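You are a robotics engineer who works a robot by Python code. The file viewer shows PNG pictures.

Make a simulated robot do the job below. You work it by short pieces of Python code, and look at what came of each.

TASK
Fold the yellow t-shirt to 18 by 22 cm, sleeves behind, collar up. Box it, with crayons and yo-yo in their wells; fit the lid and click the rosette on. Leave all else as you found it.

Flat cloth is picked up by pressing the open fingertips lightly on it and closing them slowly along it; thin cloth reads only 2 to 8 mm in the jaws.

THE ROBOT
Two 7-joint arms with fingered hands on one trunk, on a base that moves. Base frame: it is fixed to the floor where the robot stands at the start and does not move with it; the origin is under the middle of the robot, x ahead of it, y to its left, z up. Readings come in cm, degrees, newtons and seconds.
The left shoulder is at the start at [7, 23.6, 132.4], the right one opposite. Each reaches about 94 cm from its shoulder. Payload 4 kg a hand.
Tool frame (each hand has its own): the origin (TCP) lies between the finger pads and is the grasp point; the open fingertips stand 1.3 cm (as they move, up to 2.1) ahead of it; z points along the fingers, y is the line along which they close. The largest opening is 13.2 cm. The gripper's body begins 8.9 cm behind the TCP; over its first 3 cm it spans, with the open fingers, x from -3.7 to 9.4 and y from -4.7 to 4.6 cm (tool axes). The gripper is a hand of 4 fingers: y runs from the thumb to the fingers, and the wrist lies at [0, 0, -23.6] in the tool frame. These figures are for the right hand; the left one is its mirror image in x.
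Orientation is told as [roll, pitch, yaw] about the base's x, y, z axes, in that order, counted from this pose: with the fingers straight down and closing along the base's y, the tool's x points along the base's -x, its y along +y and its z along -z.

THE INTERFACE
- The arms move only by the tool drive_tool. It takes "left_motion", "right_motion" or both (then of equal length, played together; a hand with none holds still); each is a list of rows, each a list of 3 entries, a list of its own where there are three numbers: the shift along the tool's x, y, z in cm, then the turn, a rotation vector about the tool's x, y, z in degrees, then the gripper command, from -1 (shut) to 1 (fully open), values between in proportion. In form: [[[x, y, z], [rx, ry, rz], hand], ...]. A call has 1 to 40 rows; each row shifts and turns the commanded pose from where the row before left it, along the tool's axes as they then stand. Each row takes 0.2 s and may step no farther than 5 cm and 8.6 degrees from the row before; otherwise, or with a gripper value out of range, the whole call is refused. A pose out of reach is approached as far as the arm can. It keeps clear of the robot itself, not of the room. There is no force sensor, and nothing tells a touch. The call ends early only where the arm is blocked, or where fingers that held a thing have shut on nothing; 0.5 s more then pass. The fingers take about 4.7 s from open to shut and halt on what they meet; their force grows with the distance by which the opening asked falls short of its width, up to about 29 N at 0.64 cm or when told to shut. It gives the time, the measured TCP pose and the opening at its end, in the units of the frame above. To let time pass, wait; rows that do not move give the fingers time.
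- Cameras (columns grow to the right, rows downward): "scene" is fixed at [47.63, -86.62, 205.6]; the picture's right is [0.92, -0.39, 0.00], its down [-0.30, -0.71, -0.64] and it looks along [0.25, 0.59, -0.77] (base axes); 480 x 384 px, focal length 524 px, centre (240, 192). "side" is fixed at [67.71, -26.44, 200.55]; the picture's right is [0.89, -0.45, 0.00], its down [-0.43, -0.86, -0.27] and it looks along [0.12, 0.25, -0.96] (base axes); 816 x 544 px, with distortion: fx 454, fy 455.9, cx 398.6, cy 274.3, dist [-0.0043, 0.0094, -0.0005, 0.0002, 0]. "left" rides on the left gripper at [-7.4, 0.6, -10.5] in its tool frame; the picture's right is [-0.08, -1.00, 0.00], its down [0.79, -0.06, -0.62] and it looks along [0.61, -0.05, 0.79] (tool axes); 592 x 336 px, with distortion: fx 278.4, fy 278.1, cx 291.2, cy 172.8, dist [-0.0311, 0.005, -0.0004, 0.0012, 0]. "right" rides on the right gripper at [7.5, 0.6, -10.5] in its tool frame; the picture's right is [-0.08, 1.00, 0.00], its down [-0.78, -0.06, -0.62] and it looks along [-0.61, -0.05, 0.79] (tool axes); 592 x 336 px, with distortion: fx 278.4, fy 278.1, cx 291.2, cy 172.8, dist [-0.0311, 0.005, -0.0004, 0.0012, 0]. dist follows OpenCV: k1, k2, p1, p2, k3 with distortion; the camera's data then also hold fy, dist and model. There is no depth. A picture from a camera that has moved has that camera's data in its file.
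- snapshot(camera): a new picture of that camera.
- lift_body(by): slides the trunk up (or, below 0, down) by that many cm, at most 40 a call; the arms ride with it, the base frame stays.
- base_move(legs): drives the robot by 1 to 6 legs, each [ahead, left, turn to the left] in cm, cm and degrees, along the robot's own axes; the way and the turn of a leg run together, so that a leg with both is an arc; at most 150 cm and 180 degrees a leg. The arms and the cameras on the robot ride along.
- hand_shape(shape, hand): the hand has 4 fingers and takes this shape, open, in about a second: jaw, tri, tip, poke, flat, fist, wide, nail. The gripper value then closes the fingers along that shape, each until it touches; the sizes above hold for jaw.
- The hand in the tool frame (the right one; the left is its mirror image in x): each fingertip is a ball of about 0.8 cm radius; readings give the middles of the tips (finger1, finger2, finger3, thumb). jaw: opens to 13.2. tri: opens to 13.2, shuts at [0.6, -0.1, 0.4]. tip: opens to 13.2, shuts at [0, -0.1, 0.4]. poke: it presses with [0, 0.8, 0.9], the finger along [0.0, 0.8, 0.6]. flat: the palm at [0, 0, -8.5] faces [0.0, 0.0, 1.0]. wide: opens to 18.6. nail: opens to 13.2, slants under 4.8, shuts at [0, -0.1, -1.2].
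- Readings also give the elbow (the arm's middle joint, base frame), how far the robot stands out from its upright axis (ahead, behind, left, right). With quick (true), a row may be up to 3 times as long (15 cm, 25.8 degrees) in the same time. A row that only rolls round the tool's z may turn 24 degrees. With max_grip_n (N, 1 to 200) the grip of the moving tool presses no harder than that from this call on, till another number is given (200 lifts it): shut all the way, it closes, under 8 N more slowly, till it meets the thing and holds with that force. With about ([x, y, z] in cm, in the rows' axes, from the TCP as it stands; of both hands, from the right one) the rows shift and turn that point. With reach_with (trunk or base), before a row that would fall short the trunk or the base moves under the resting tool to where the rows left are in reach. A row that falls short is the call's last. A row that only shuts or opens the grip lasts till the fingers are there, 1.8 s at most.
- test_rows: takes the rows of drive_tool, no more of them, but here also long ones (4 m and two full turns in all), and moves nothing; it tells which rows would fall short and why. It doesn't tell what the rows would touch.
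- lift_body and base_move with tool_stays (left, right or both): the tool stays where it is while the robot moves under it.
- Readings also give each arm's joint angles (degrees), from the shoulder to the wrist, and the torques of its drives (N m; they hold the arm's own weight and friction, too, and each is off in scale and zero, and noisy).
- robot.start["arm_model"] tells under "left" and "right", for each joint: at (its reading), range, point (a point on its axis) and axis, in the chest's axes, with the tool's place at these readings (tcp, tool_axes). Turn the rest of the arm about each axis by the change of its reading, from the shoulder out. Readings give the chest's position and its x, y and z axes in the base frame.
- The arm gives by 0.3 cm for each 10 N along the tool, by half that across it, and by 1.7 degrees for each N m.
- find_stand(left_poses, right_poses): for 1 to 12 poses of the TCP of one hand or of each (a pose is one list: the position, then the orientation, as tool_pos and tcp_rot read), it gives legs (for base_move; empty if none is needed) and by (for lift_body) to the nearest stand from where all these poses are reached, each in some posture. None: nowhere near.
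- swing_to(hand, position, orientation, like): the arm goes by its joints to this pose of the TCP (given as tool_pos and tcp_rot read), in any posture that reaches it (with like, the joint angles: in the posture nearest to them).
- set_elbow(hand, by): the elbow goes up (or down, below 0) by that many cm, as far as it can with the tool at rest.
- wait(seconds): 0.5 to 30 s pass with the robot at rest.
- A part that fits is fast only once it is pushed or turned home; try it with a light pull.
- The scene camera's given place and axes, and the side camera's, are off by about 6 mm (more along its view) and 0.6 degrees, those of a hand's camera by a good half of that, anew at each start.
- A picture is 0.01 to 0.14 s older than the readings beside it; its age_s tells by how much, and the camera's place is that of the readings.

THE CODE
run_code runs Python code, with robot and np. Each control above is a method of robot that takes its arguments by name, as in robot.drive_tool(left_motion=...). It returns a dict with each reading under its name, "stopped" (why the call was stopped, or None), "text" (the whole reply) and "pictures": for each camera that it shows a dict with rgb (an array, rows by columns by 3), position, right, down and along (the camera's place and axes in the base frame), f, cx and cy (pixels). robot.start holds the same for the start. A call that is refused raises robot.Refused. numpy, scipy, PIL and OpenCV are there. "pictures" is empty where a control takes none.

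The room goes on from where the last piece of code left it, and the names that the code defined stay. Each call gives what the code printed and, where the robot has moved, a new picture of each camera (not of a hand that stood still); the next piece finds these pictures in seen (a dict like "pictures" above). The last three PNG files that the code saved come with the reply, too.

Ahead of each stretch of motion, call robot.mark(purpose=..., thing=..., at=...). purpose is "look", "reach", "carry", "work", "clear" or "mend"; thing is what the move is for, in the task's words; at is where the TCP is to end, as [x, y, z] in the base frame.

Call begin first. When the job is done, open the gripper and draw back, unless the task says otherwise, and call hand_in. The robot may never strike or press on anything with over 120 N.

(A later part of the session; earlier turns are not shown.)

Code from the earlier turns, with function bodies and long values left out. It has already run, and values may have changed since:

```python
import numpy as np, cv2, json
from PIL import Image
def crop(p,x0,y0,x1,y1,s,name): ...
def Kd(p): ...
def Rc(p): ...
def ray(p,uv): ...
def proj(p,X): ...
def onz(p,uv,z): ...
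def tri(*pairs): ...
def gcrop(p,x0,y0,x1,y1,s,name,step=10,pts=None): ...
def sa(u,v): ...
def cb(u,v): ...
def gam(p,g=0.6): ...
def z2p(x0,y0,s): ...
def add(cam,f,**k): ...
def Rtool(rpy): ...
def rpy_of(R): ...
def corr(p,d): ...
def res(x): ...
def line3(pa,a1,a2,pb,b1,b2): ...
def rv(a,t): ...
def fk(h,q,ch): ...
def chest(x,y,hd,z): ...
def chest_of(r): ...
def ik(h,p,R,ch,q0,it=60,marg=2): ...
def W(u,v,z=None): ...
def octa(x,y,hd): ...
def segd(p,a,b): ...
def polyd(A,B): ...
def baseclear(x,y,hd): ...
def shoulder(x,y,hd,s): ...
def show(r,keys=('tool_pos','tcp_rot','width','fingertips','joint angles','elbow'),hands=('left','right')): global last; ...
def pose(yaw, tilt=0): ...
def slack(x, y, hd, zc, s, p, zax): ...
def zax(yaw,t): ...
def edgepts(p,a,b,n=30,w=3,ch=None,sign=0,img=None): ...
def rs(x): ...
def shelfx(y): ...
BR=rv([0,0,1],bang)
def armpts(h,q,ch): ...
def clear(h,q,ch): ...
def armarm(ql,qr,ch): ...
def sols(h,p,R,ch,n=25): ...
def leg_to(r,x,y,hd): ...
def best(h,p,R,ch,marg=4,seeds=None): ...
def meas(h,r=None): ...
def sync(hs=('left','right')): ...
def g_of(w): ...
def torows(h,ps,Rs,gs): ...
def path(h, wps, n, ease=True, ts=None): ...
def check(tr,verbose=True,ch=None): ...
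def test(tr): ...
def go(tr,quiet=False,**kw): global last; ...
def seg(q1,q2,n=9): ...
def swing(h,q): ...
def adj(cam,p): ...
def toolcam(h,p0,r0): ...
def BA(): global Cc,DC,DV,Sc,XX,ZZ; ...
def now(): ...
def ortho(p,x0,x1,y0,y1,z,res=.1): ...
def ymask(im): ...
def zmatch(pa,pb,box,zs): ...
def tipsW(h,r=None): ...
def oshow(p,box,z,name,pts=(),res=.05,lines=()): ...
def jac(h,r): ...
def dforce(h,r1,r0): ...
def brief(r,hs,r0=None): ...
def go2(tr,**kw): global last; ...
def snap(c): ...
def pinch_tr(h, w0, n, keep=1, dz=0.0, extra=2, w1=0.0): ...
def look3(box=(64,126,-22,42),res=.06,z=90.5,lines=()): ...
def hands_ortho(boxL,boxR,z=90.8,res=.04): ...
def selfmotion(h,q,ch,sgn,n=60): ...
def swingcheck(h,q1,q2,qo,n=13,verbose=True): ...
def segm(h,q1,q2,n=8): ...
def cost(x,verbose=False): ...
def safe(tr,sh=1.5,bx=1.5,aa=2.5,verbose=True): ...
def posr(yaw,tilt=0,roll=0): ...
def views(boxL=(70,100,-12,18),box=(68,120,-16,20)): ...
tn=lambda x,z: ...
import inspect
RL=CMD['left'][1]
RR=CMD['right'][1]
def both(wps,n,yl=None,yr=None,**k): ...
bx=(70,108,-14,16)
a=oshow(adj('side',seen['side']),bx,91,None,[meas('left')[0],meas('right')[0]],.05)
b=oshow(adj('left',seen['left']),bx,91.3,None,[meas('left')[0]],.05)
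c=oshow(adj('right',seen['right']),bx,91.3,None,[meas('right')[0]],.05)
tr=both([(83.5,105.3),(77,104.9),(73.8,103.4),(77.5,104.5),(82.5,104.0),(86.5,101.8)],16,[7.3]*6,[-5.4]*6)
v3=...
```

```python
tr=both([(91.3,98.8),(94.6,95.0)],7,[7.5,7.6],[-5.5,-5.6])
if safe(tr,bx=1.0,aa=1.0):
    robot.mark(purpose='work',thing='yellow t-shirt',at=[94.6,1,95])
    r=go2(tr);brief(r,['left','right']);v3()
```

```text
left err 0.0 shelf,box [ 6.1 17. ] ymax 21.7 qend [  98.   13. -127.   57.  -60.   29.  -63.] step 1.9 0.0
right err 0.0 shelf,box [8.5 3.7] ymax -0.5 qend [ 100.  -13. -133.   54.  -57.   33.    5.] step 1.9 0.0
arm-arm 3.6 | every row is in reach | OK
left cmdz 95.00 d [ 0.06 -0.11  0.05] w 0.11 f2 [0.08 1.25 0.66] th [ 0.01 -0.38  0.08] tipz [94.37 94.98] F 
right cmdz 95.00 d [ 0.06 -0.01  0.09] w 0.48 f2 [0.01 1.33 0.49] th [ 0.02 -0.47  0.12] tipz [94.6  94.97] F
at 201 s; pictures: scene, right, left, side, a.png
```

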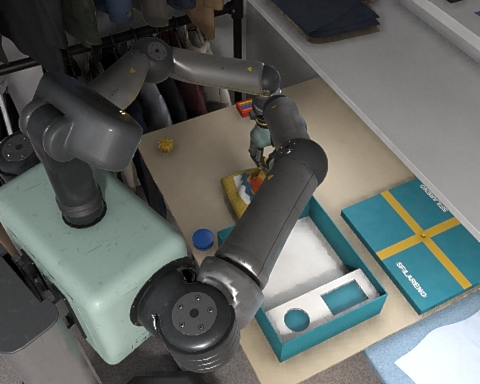

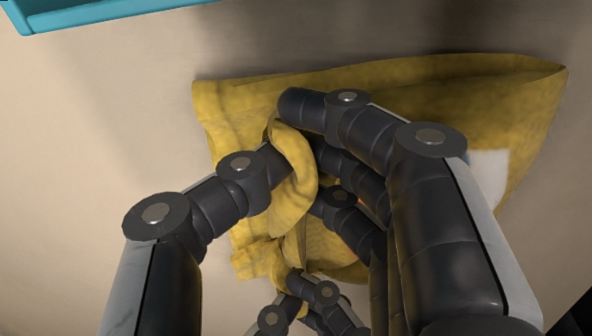

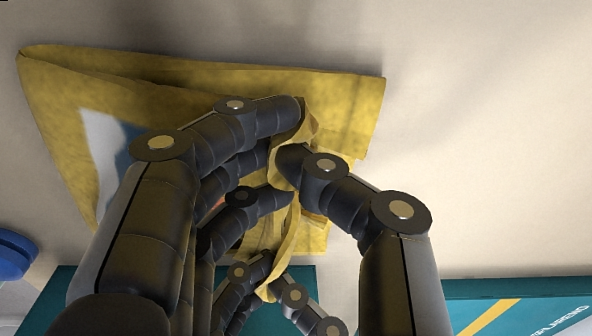

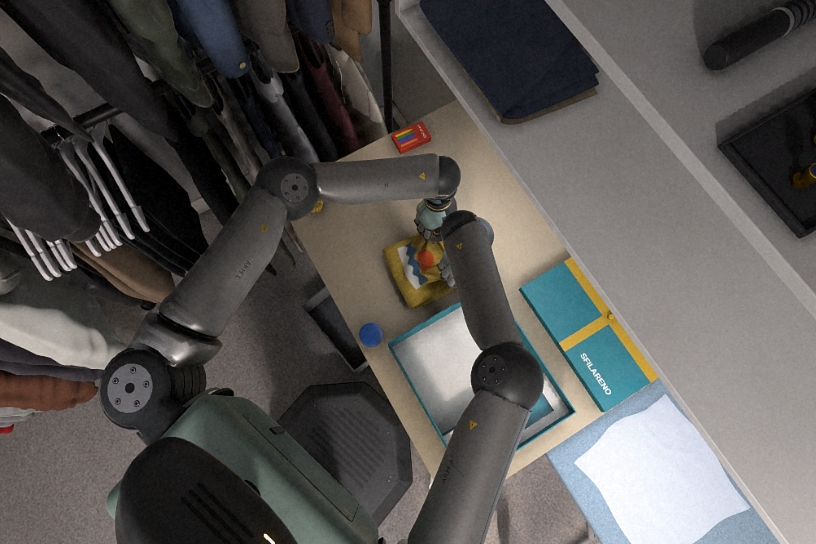

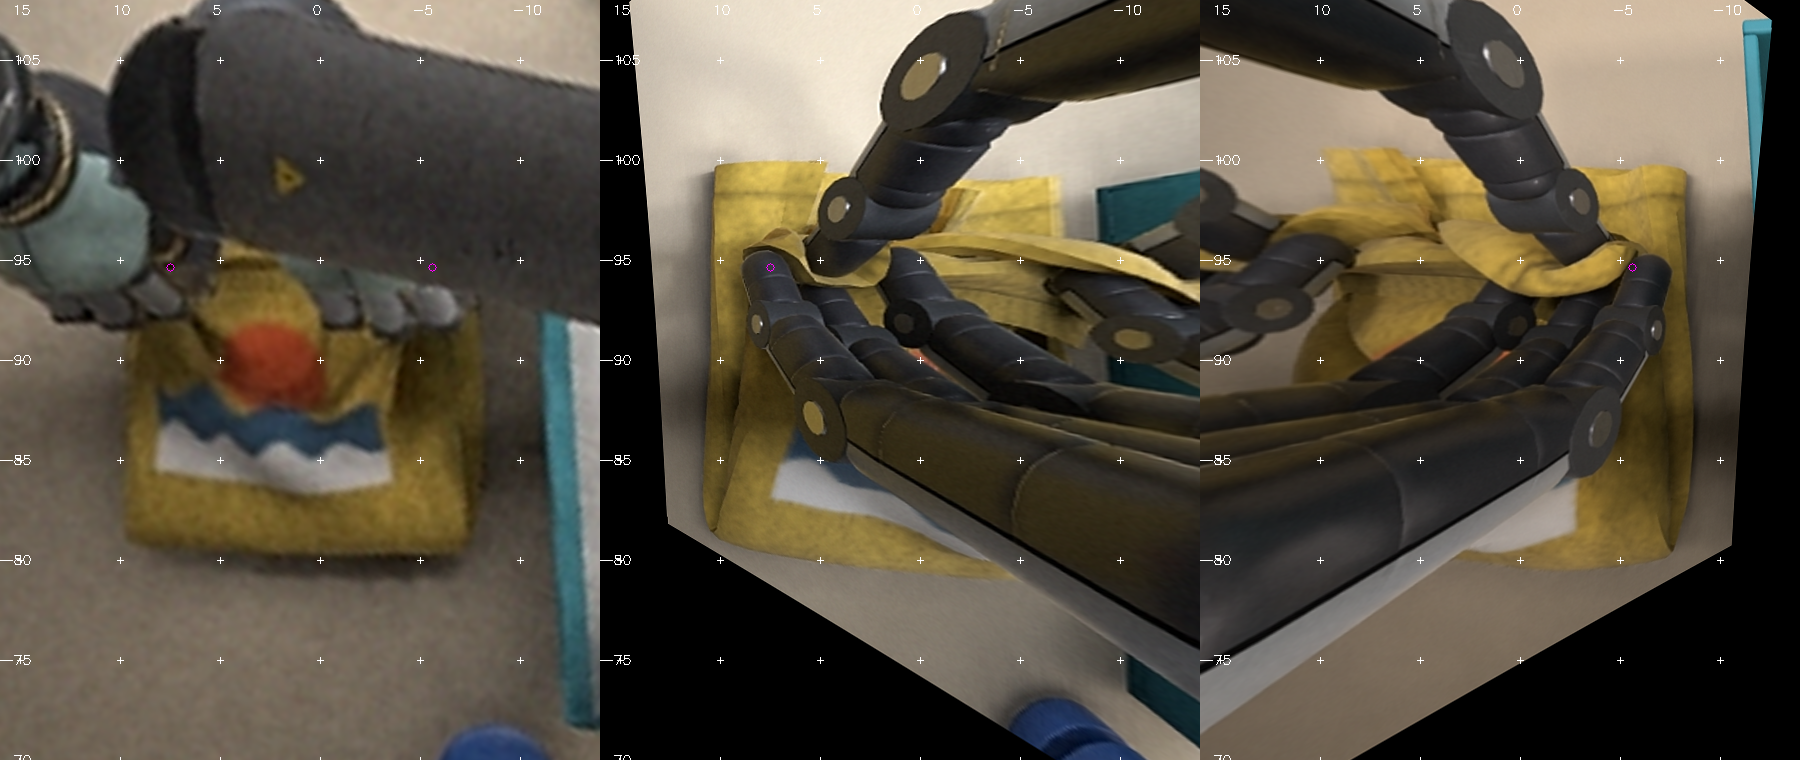

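```python
Ty=lambda d:rv([0,1,0],np.radians(-d))   # fingers lean toward +x by d
print((Ty(8)@RL)[:,2])
tr={'left':path('left',[((97.4,7.6,95.7),Ty(7)@RL,5.0)],9,ease=False),'right':path('right',[((97.4,-5.6,95.7),Ty(7)@RR,5.0)],9,ease=False)}
if safe(tr,bx=1.0,aa=1.0):
    robot.mark(purpose='work',thing='yellow t-shirt',at=[97.4,1,95.7])
    r=go2(tr);brief(r,['left','right']);v3()
```

```text
[ 0.16 -0.08 -0.98]
left err 0.0 shelf,box [ 6.1 17. ] ymax 18.4 qend [  98.   15. -124.   60.  -55.   23.  -62.] step 0.3 0.8
right err 0.0 shelf,box [8.  3.8] ymax -0.7 qend [  99.  -12. -128.   52.  -62.   23.    2.] step 0.3 0.8
arm-arm 3.3 | every row is in reach | OK
left cmdz 95.70 d [ 0.02 -0.1   0.03] w 4.77 f2 [-0.05  3.22  0.55] th [ 0.05 -3.41  0.42] tipz [94.73 95.8 ] F 
right cmdz 95.70 d [ 0.09 -0.05 -0.02] w 4.77 f2 [0.   3.17 0.5 ] th [-0.01 -3.41  0.39] tipz [94.8 95.7] F
at 204 s; pictures: scene, right, left, side, a.png
```

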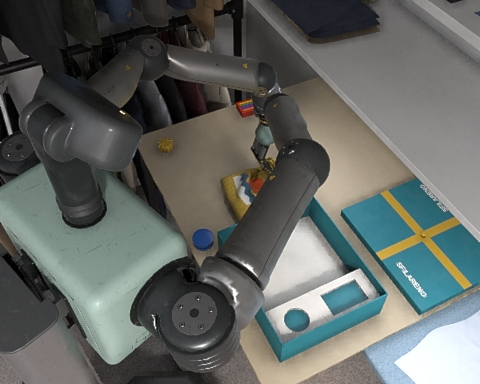

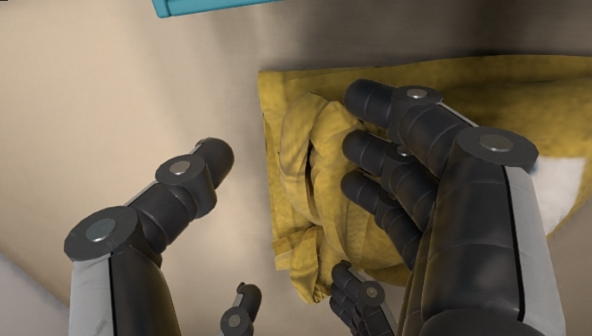

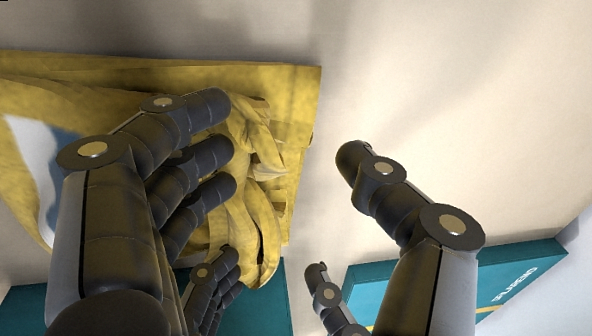

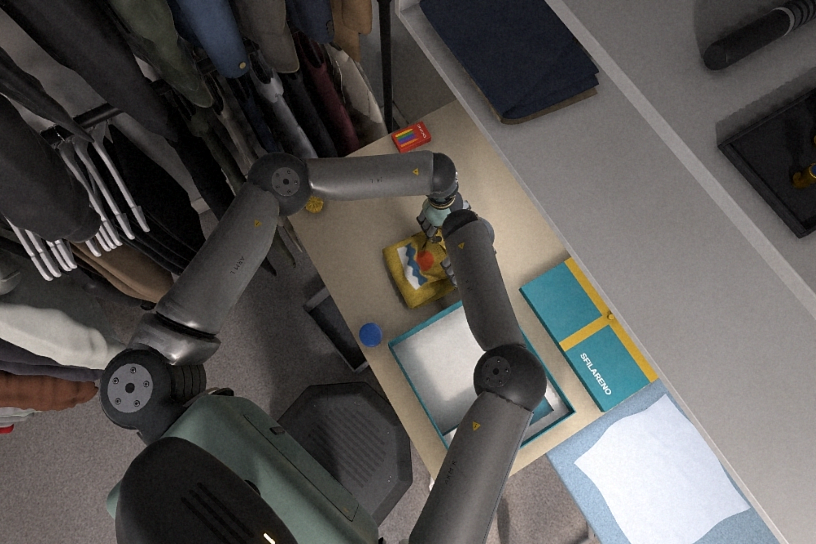

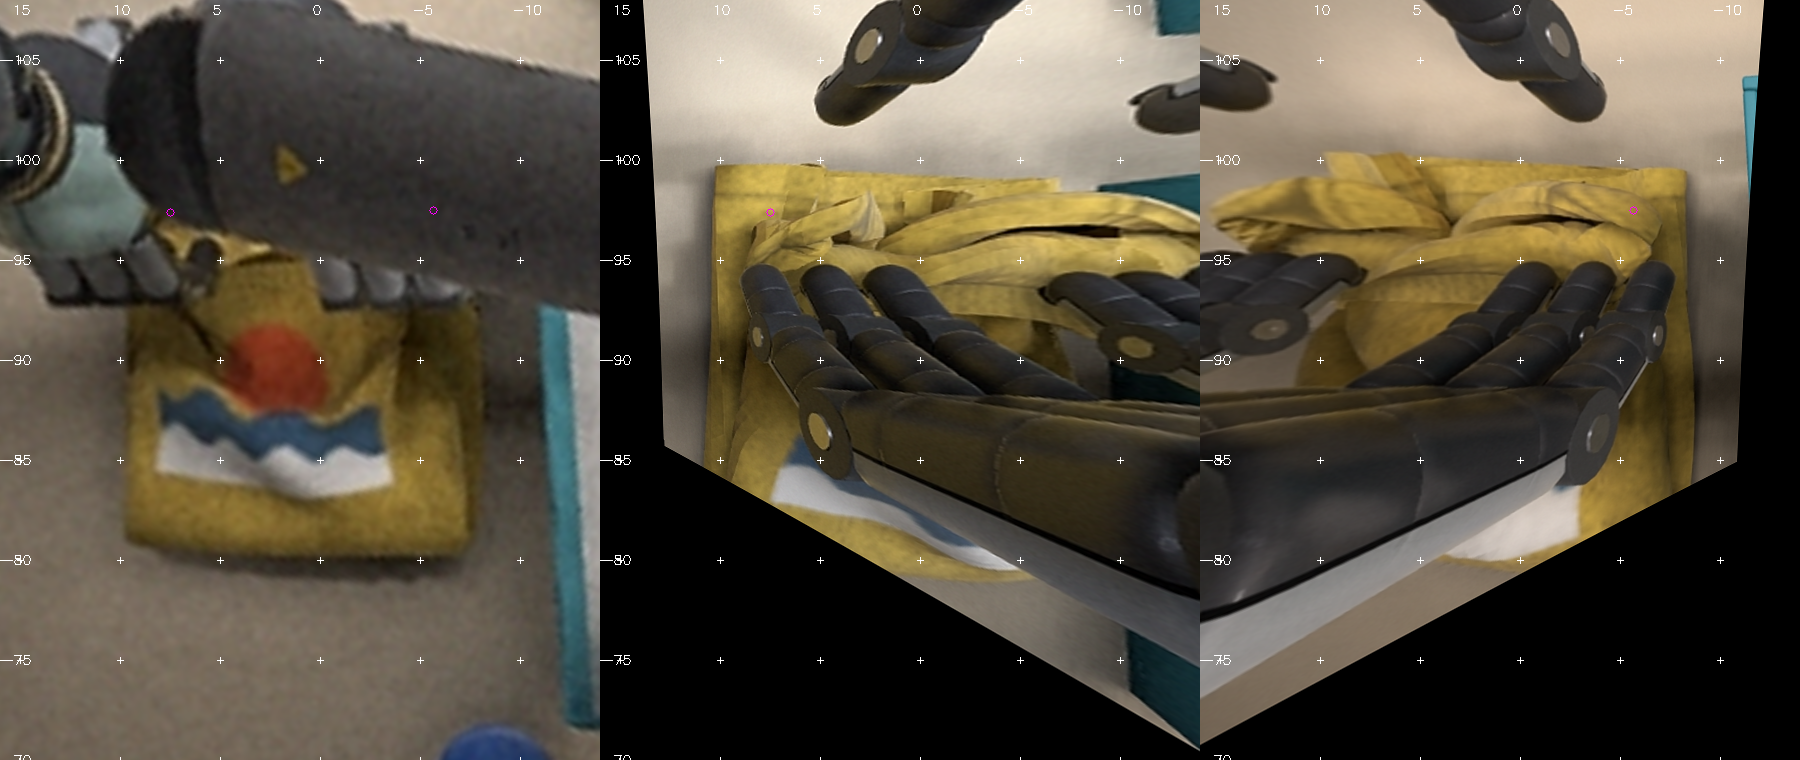

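```python
L=Image.fromarray(seen['left']['rgb']).crop((130,40,370,320)).resize((840,980),Image.LANCZOS)
Rr=Image.fromarray(seen['right']['rgb']).crop((210,40,450,320)).resize((840,980),Image.LANCZOS)
Image.fromarray(np.hstack([np.array(L),np.array(Rr)])).save('a.png')
Image.fromarray(seen['scene']['rgb']).crop((200,130,320,230)).resize((960,800),Image.LANCZOS).save('b.png')
Image.fromarray(seen['side']['rgb']).crop((370,205,490,320)).resize((960,920),Image.LANCZOS).save('c.png')
```

```text
at 204 s; pictures: a.png, b.png, c.png
```

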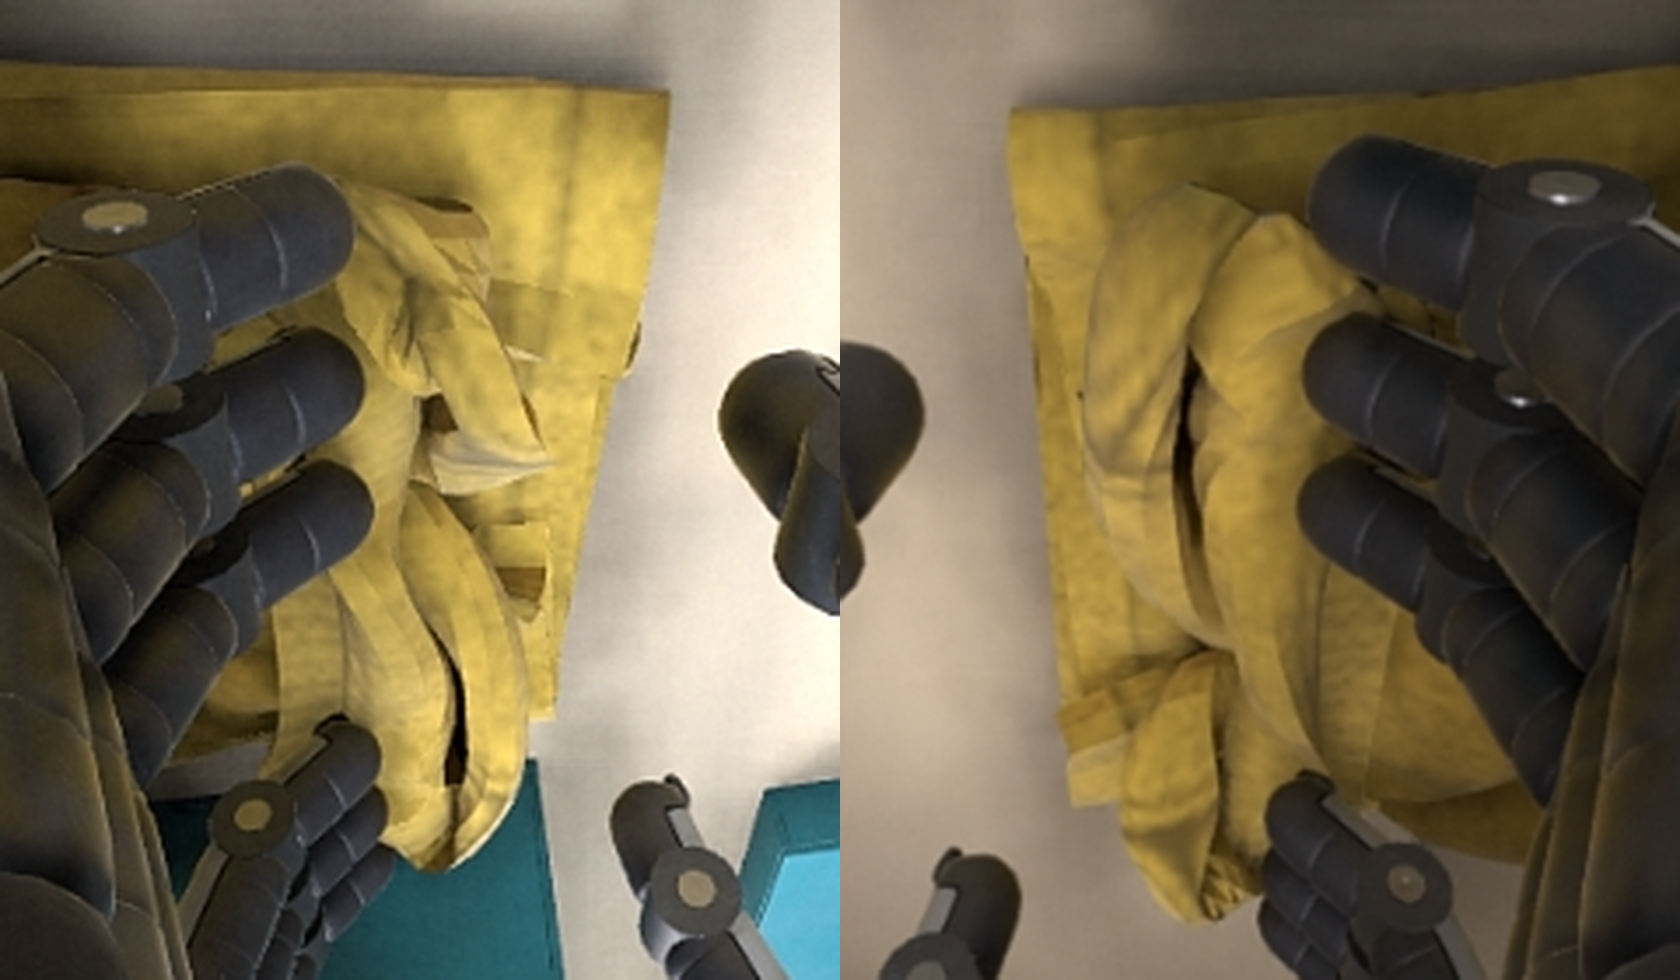

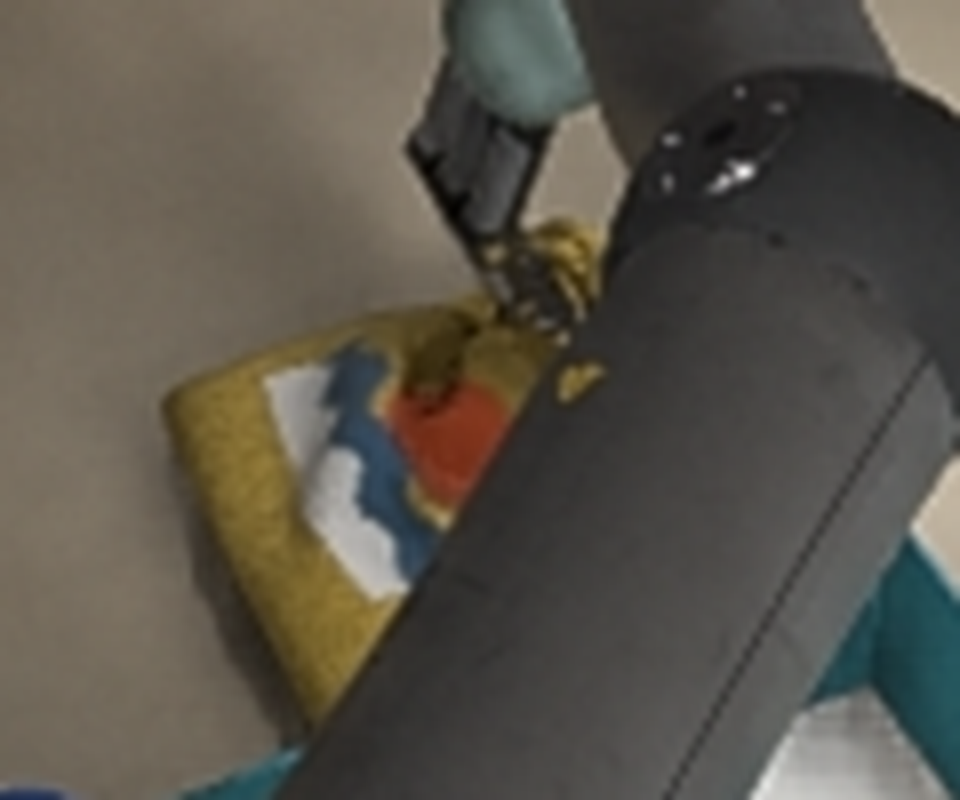

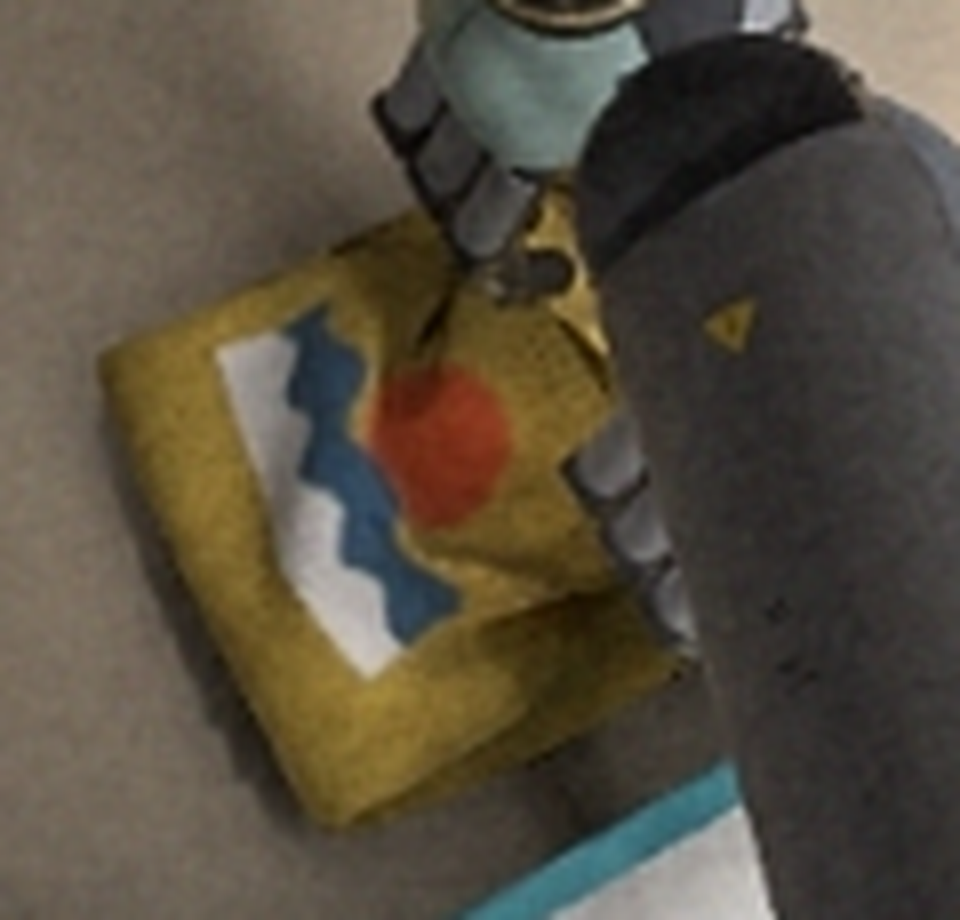

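```python
tr={'left':path('left',[((100.2,7.4,95.3),Ty(12)@RL),((103.0,7.4,95.2),Ty(16)@RL)],8),'right':path('right',[((100.2,-5.4,95.3),Ty(12)@RR),((103.0,-5.4,95.2),Ty(16)@RR)],8)}
if safe(tr,bx=1.0,aa=1.0):
    robot.mark(purpose='work',thing='yellow t-shirt',at=[103,1,95.2])
    r=go2(tr);brief(r,['left','right']);v3((74,110,-14,16))
```

```text
left err 0.0 shelf,box [ 6.1 16.4] ymax 18.3 qend [  95.   13. -123.   54.  -47.   19.  -63.] step 0.9 1.4
right err 0.0 shelf,box [7.3 3.3] ymax -0.5 qend [  95.  -14. -131.   44.  -62.   17.   -2.] step 0.9 1.4
arm-arm 3.7 | every row is in reach | OK
left cmdz 95.20 d [ 0.03 -0.13  0.02] w 4.92 f2 [0.01 3.32 0.49] th [ 0.05 -3.41  0.42] tipz [93.8  95.81] F 
right cmdz 95.20 d [ 0.06 -0.12  0.03] w 4.88 f2 [0.07 3.32 0.56] th [-0.05 -3.5   0.42] tipz [93.77 95.8 ] F
at 206 s; pictures: scene, right, left, side, a.png
```

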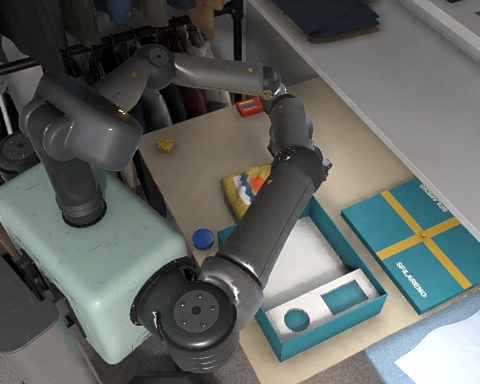

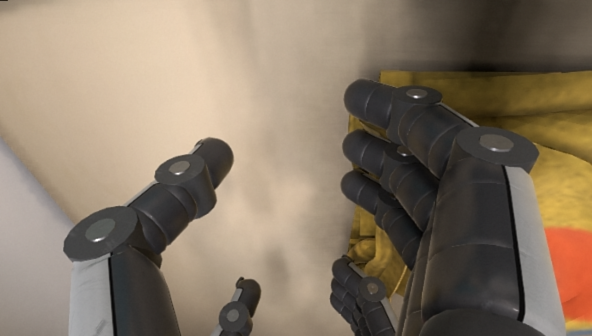

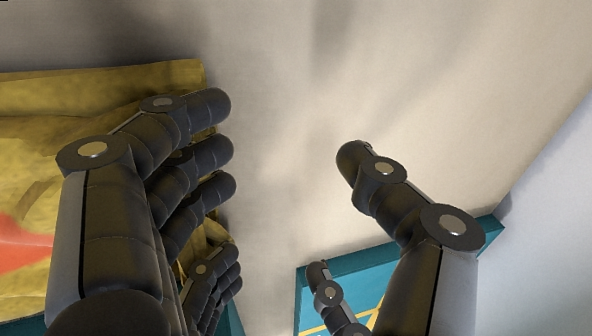

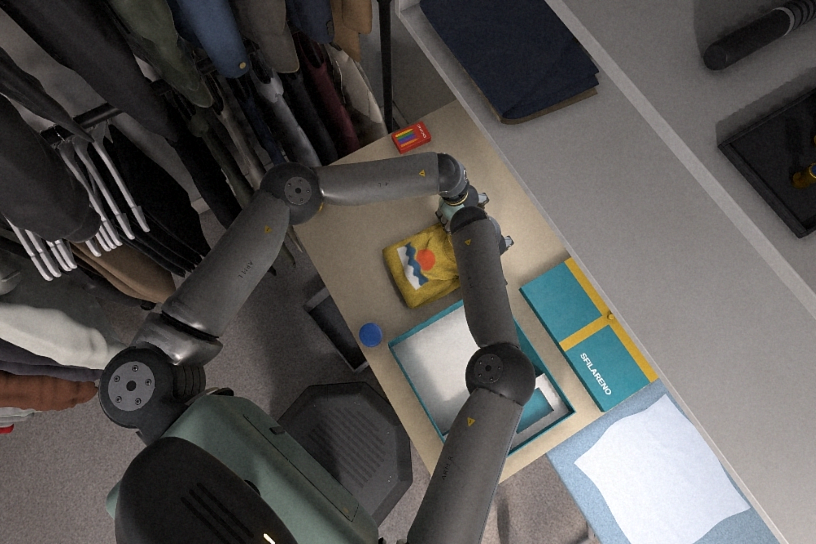

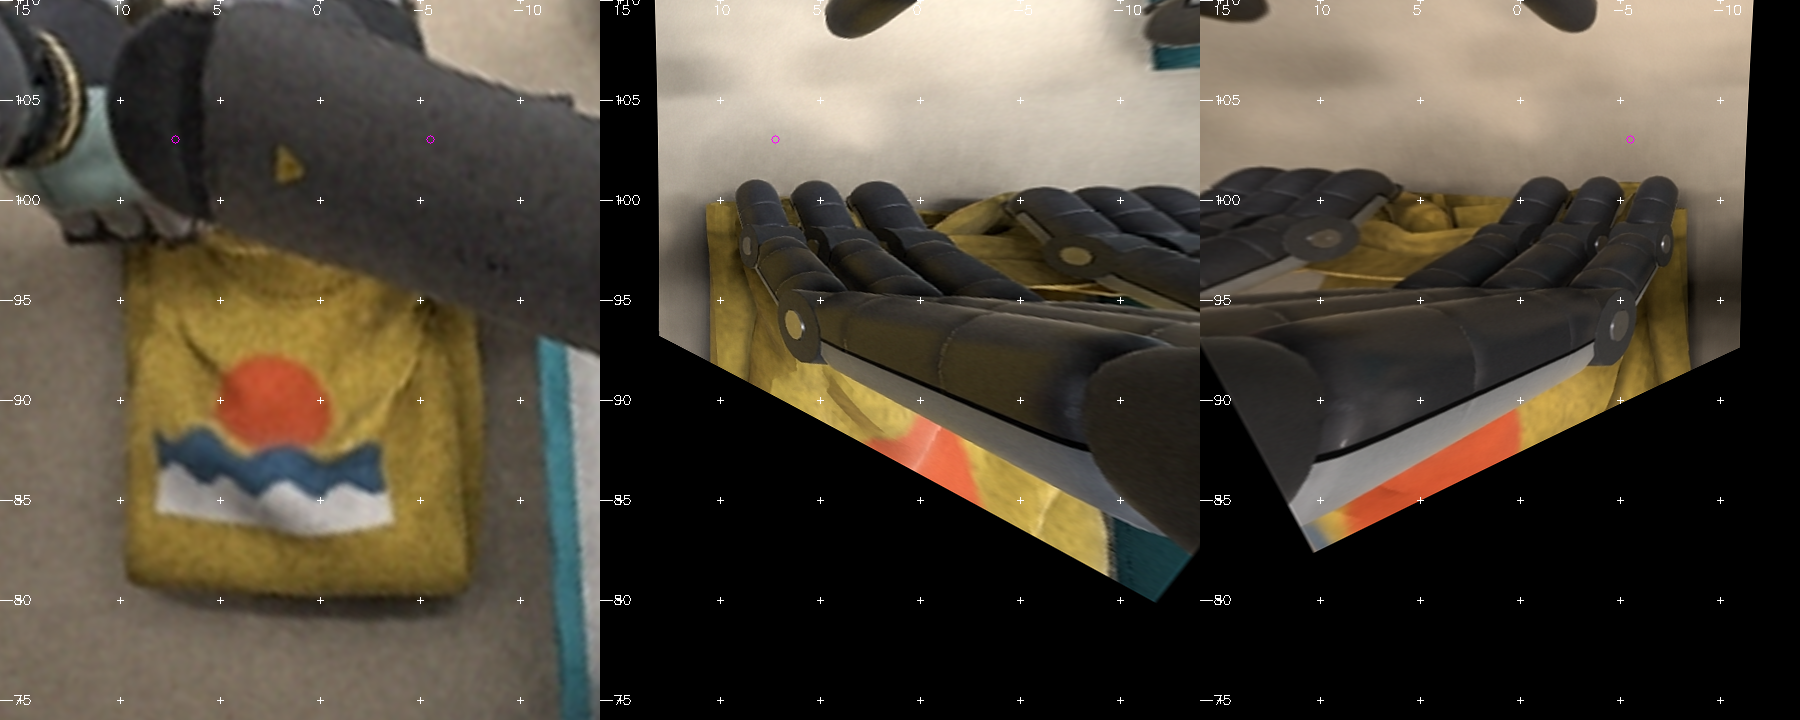

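```python
tr={'left':path('left',[((103.0,7.3,97.8),Ty(16)@RL,6.0),((99.3,7.0,101.5),Ty(12)@RL,9.0)],8),'right':path('right',[((103.0,-5.3,97.8),Ty(16)@RR,6.0),((99.3,-5.2,101.5),Ty(12)@RR,9.0)],8)}
if safe(tr,bx=1.0,aa=1.0):
    robot.mark(purpose='reach',thing='yellow t-shirt',at=[99.3,1,101.5])
    r=go2(tr);brief(r,['left','right']);v3((74,110,-14,16),91.8)
```

```text
left err 0.0 shelf,box [ 4.5 16.7] ymax 18.2 qend [ 103.   18. -121.   65.  -56.   20.  -60.] step 1.2 1.1
right err 0.0 shelf,box [5. 4.] ymax -0.2 qend [ 100.  -10. -118.   51.  -73.   14.   -5.] step 1.2 1.1
arm-arm 2.9 | every row is in reach | OK
left cmdz 101.50 d [-0.03 -0.11  0.06] w 8.44 f2 [-0.07  5.21  0.57] th [-0.06 -5.3   0.45] tipz [ 99.82 102.32] F 
right cmdz 101.50 d [ 0.06 -0.12  0.07] w 8.47 f2 [-0.05  5.18  0.59] th [-0.05 -5.28  0.39] tipz [ 99.92 102.29] F
at 208 s; pictures: scene, right, left, side, a.png
```

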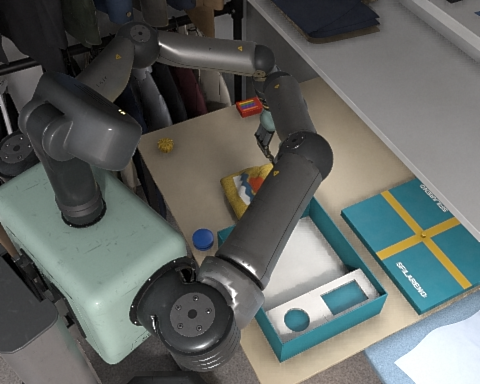

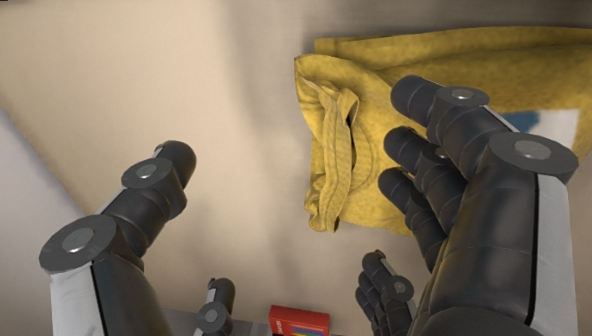

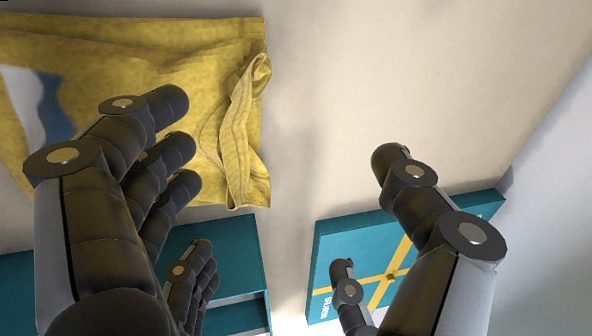

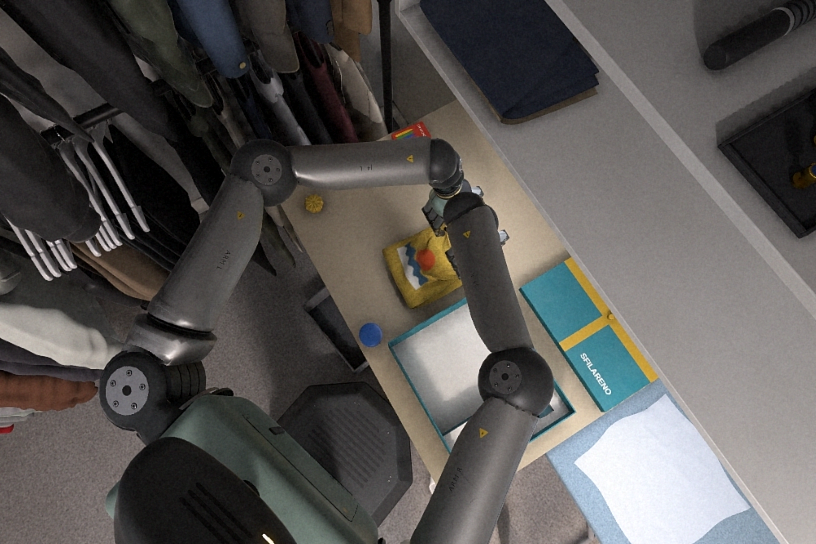

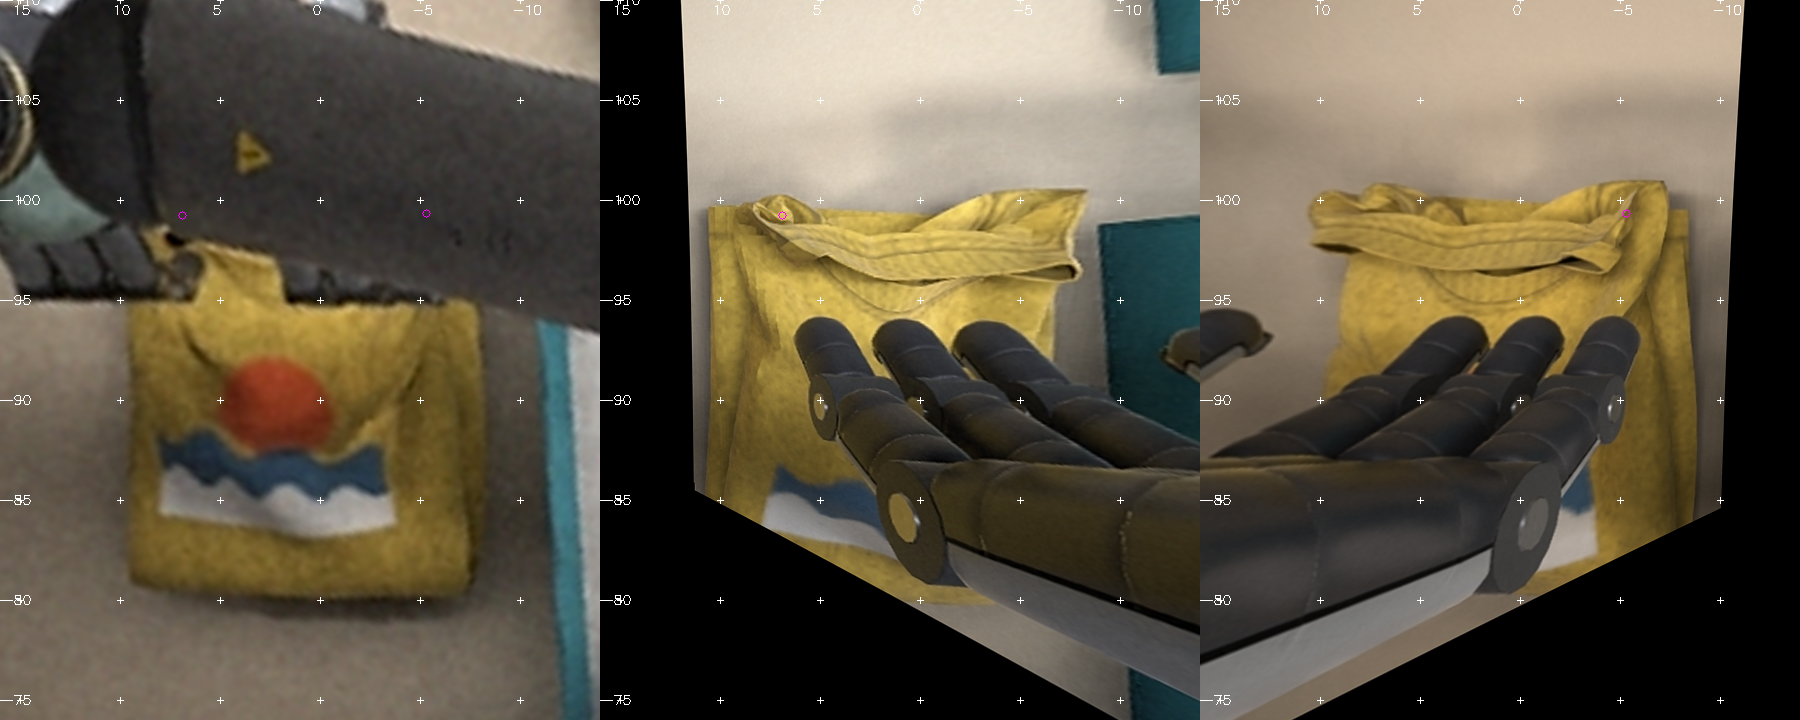

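```python
PL=adj('left',seen['left']);PR=adj('right',seen['right'])
L=Image.fromarray(seen['left']['rgb']).crop((130,0,330,240)).resize((800,960),Image.LANCZOS)
Rr=Image.fromarray(seen['right']['rgb']).crop((240,20,440,260)).resize((800,960),Image.LANCZOS)
Image.fromarray(np.hstack([np.array(L),np.array(Rr)])).save('a.png')
ims=[]
for z in (93,94.5,96):
    ims.append(np.vstack([oshow(P,(91,104,-11,13),z,None,[],.04) for P in (PL,PR)]))
Image.fromarray(np.hstack(ims)).save('b.png')
```

```text
at 208 s; pictures: a.png, b.png
```

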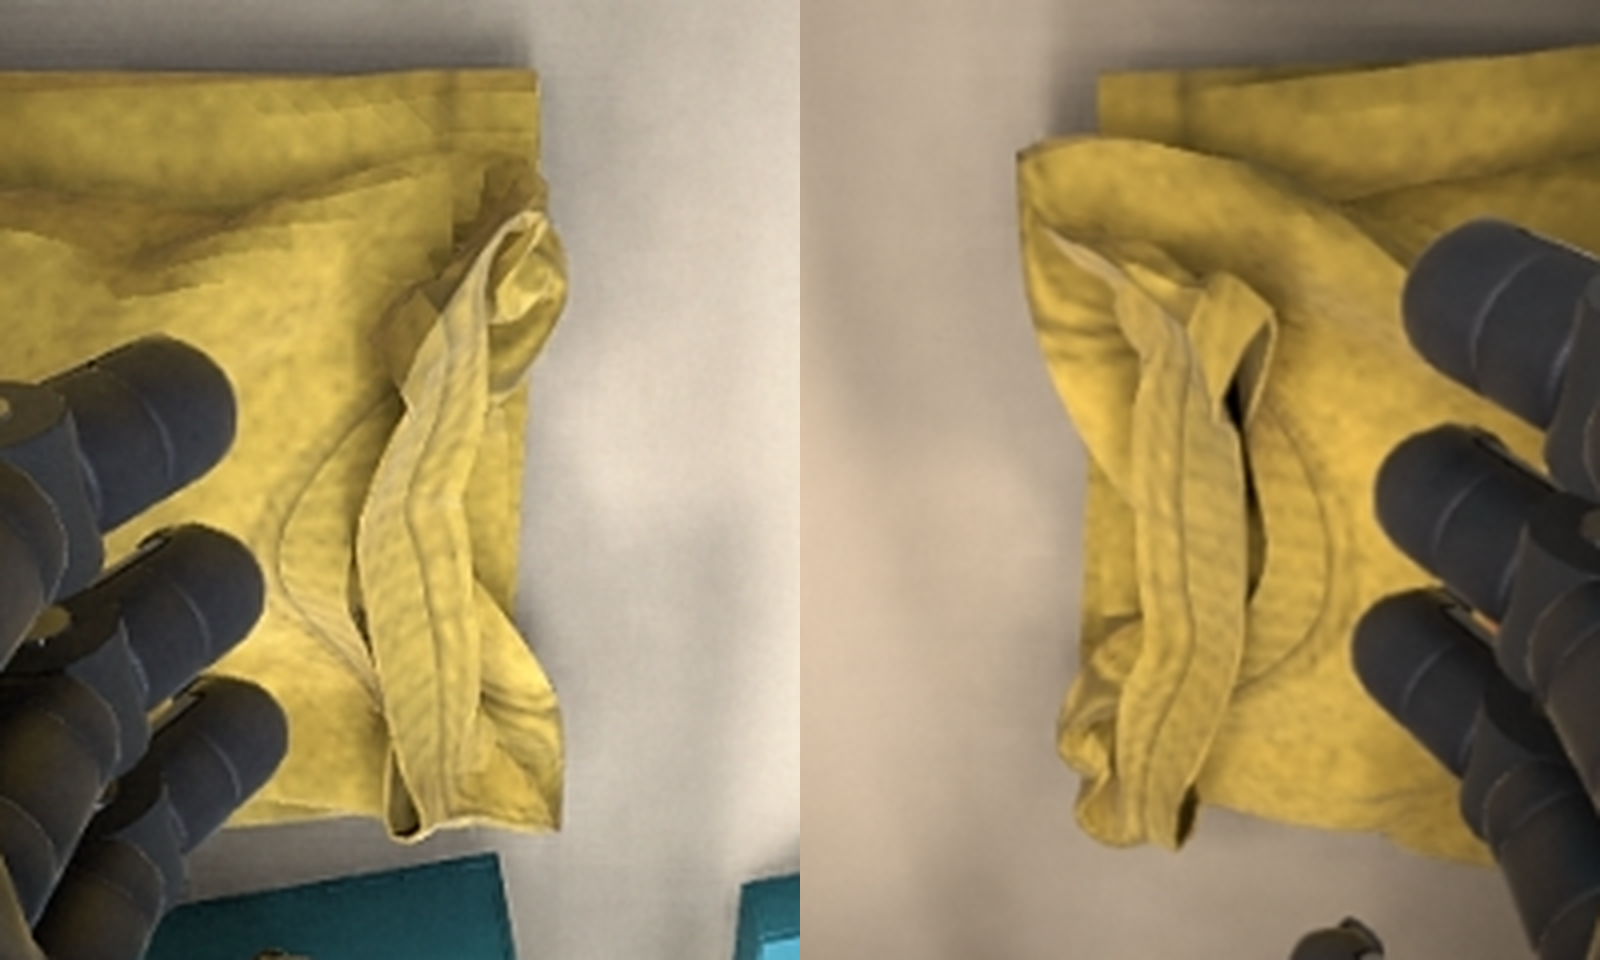

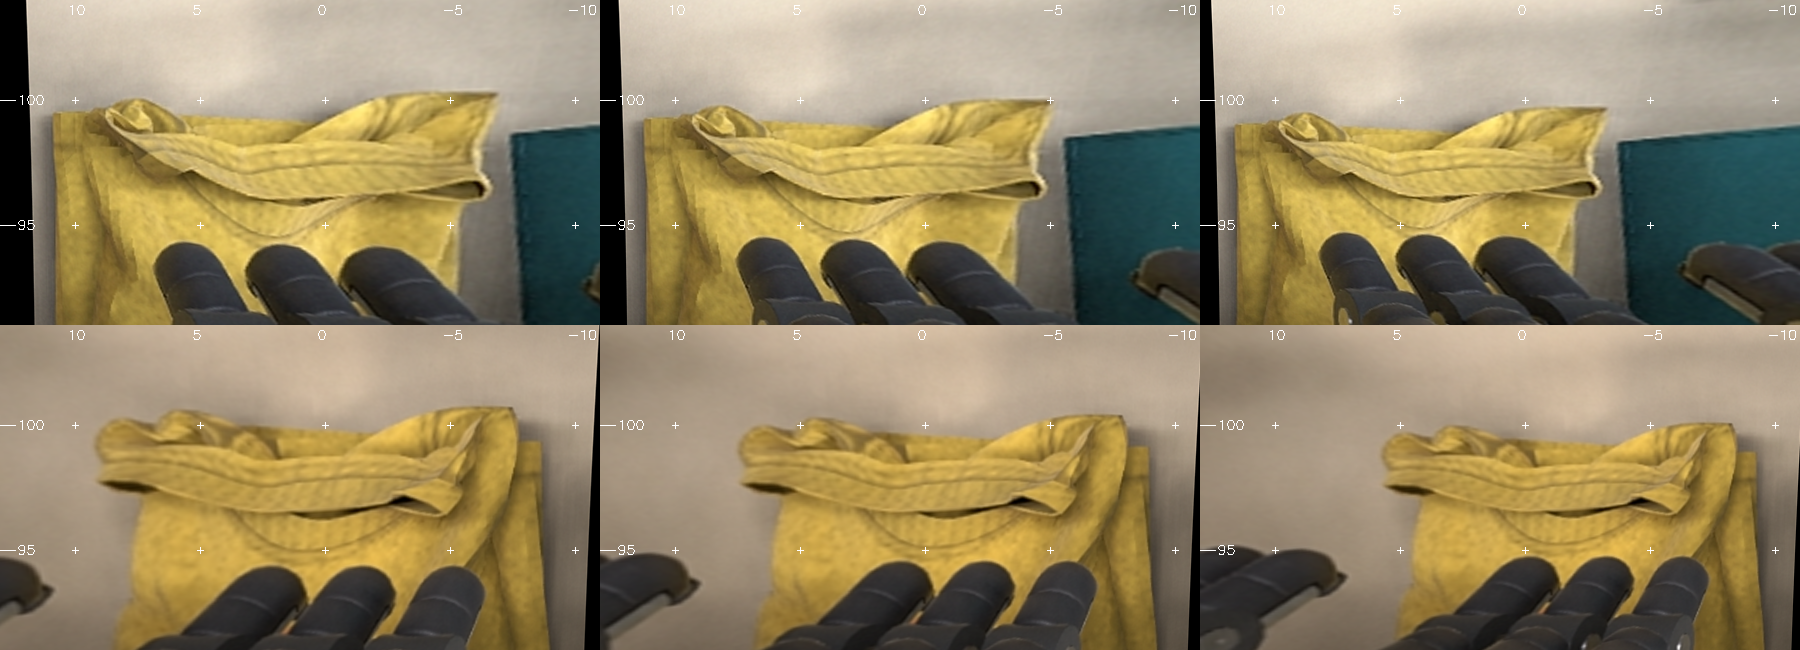

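```python
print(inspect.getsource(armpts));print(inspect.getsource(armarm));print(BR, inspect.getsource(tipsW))
S=adj('side',snap('side'));C=adj('scene',snap('scene'))
rim=[(71.4,-13.4),(98.9,-11.7),(100.9,-44.6),(73.5,-46.5),(71.4,-13.4)]
a=oshow(S,(66,106,-52,-6),99.45,None,[],.06,[rim]);b=oshow(C,(66,106,-52,-6),99.45,None,[],.06,[rim])
Image.fromarray(np.hstack([a,b])).save('a.png')
```

```text
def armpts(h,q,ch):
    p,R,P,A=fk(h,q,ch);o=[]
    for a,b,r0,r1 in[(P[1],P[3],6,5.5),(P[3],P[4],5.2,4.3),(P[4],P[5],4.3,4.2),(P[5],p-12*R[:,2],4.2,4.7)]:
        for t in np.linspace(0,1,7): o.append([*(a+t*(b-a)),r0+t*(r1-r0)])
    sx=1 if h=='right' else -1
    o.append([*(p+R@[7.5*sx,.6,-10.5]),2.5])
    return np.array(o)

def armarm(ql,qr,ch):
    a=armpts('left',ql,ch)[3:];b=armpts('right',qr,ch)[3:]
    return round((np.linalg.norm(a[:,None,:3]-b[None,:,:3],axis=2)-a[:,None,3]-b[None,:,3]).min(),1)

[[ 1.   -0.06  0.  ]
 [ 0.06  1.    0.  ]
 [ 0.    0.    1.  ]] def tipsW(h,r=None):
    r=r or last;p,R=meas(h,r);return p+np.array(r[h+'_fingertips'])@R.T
at 208 s; pictures: a.png
```

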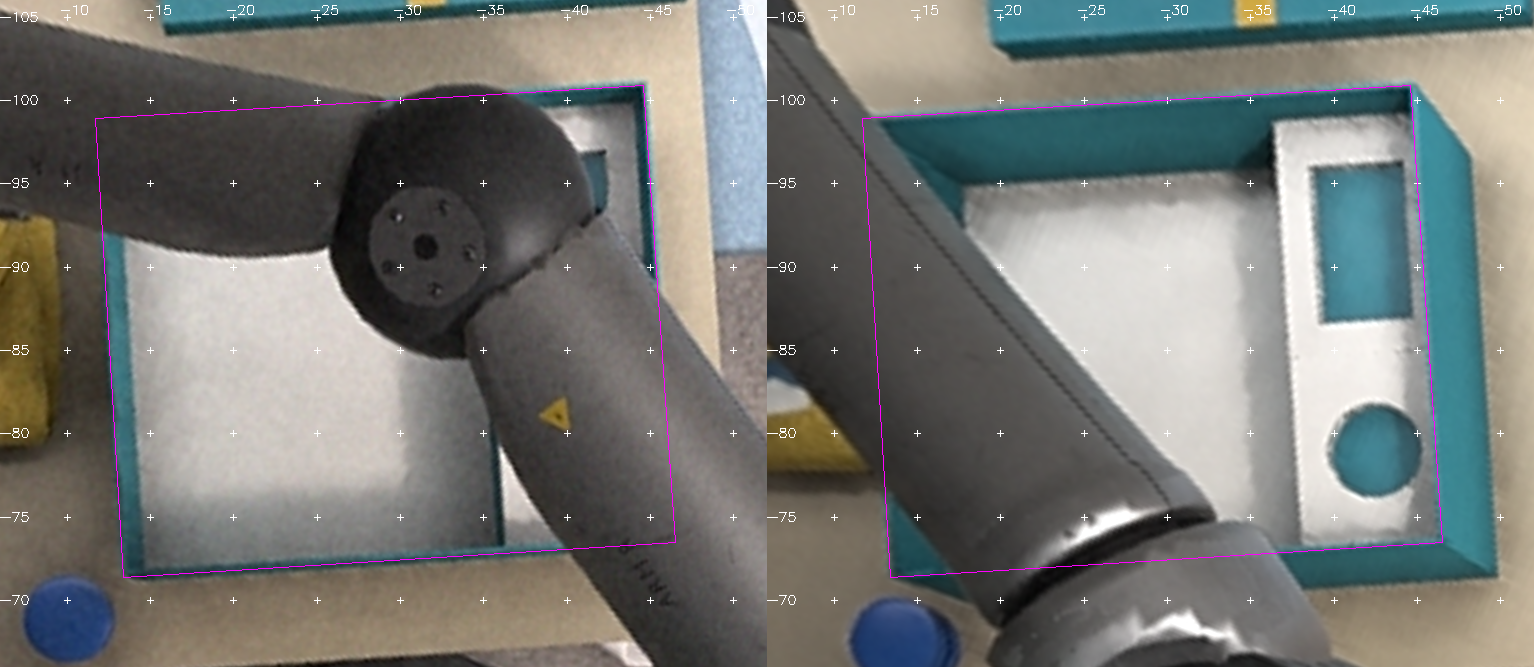

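```python
p,R=meas('right');PR=adj('right',seen['right'])
def ontool(uv,x):
    o,v=ray(PR,uv);o=R.T@(o-p);v=R.T@v;return (o+v*(x-o[0])/v[0]).round(1)
for w,f,t in [(0.4,[(347,97),(430,138)],[(240,164),(155,213)]),(4.8,[(416,94),(497,146)],[(180,167),(100,233)]),(8.5,[(462,96),(534,152)],[(145,171),(78,242)])]:
    print(w,[ontool(a,3.2) for a in f],[ontool(a,1.0) for a in t])
```

```text
0.4 [array([ 3.2,  2.2, -1. ]), array([ 3.2,  3.9, -4. ])] [array([ 1. , -1.8, -1.5]), array([ 1. , -4.3, -4. ])]
4.8 [array([ 3.2,  4.6, -1.2]), array([ 3.2,  5.3, -4.6])] [array([ 1. , -4.3, -1.5]), array([ 1. , -5.8, -4.7])]
8.5 [array([ 3.2,  5.9, -1.6]), array([ 3.2,  6. , -4.9])] [array([ 1. , -5.6, -1.6]), array([ 1. , -6.3, -5. ])]
at 208 s; pictures: none, as the robot has not moved
```

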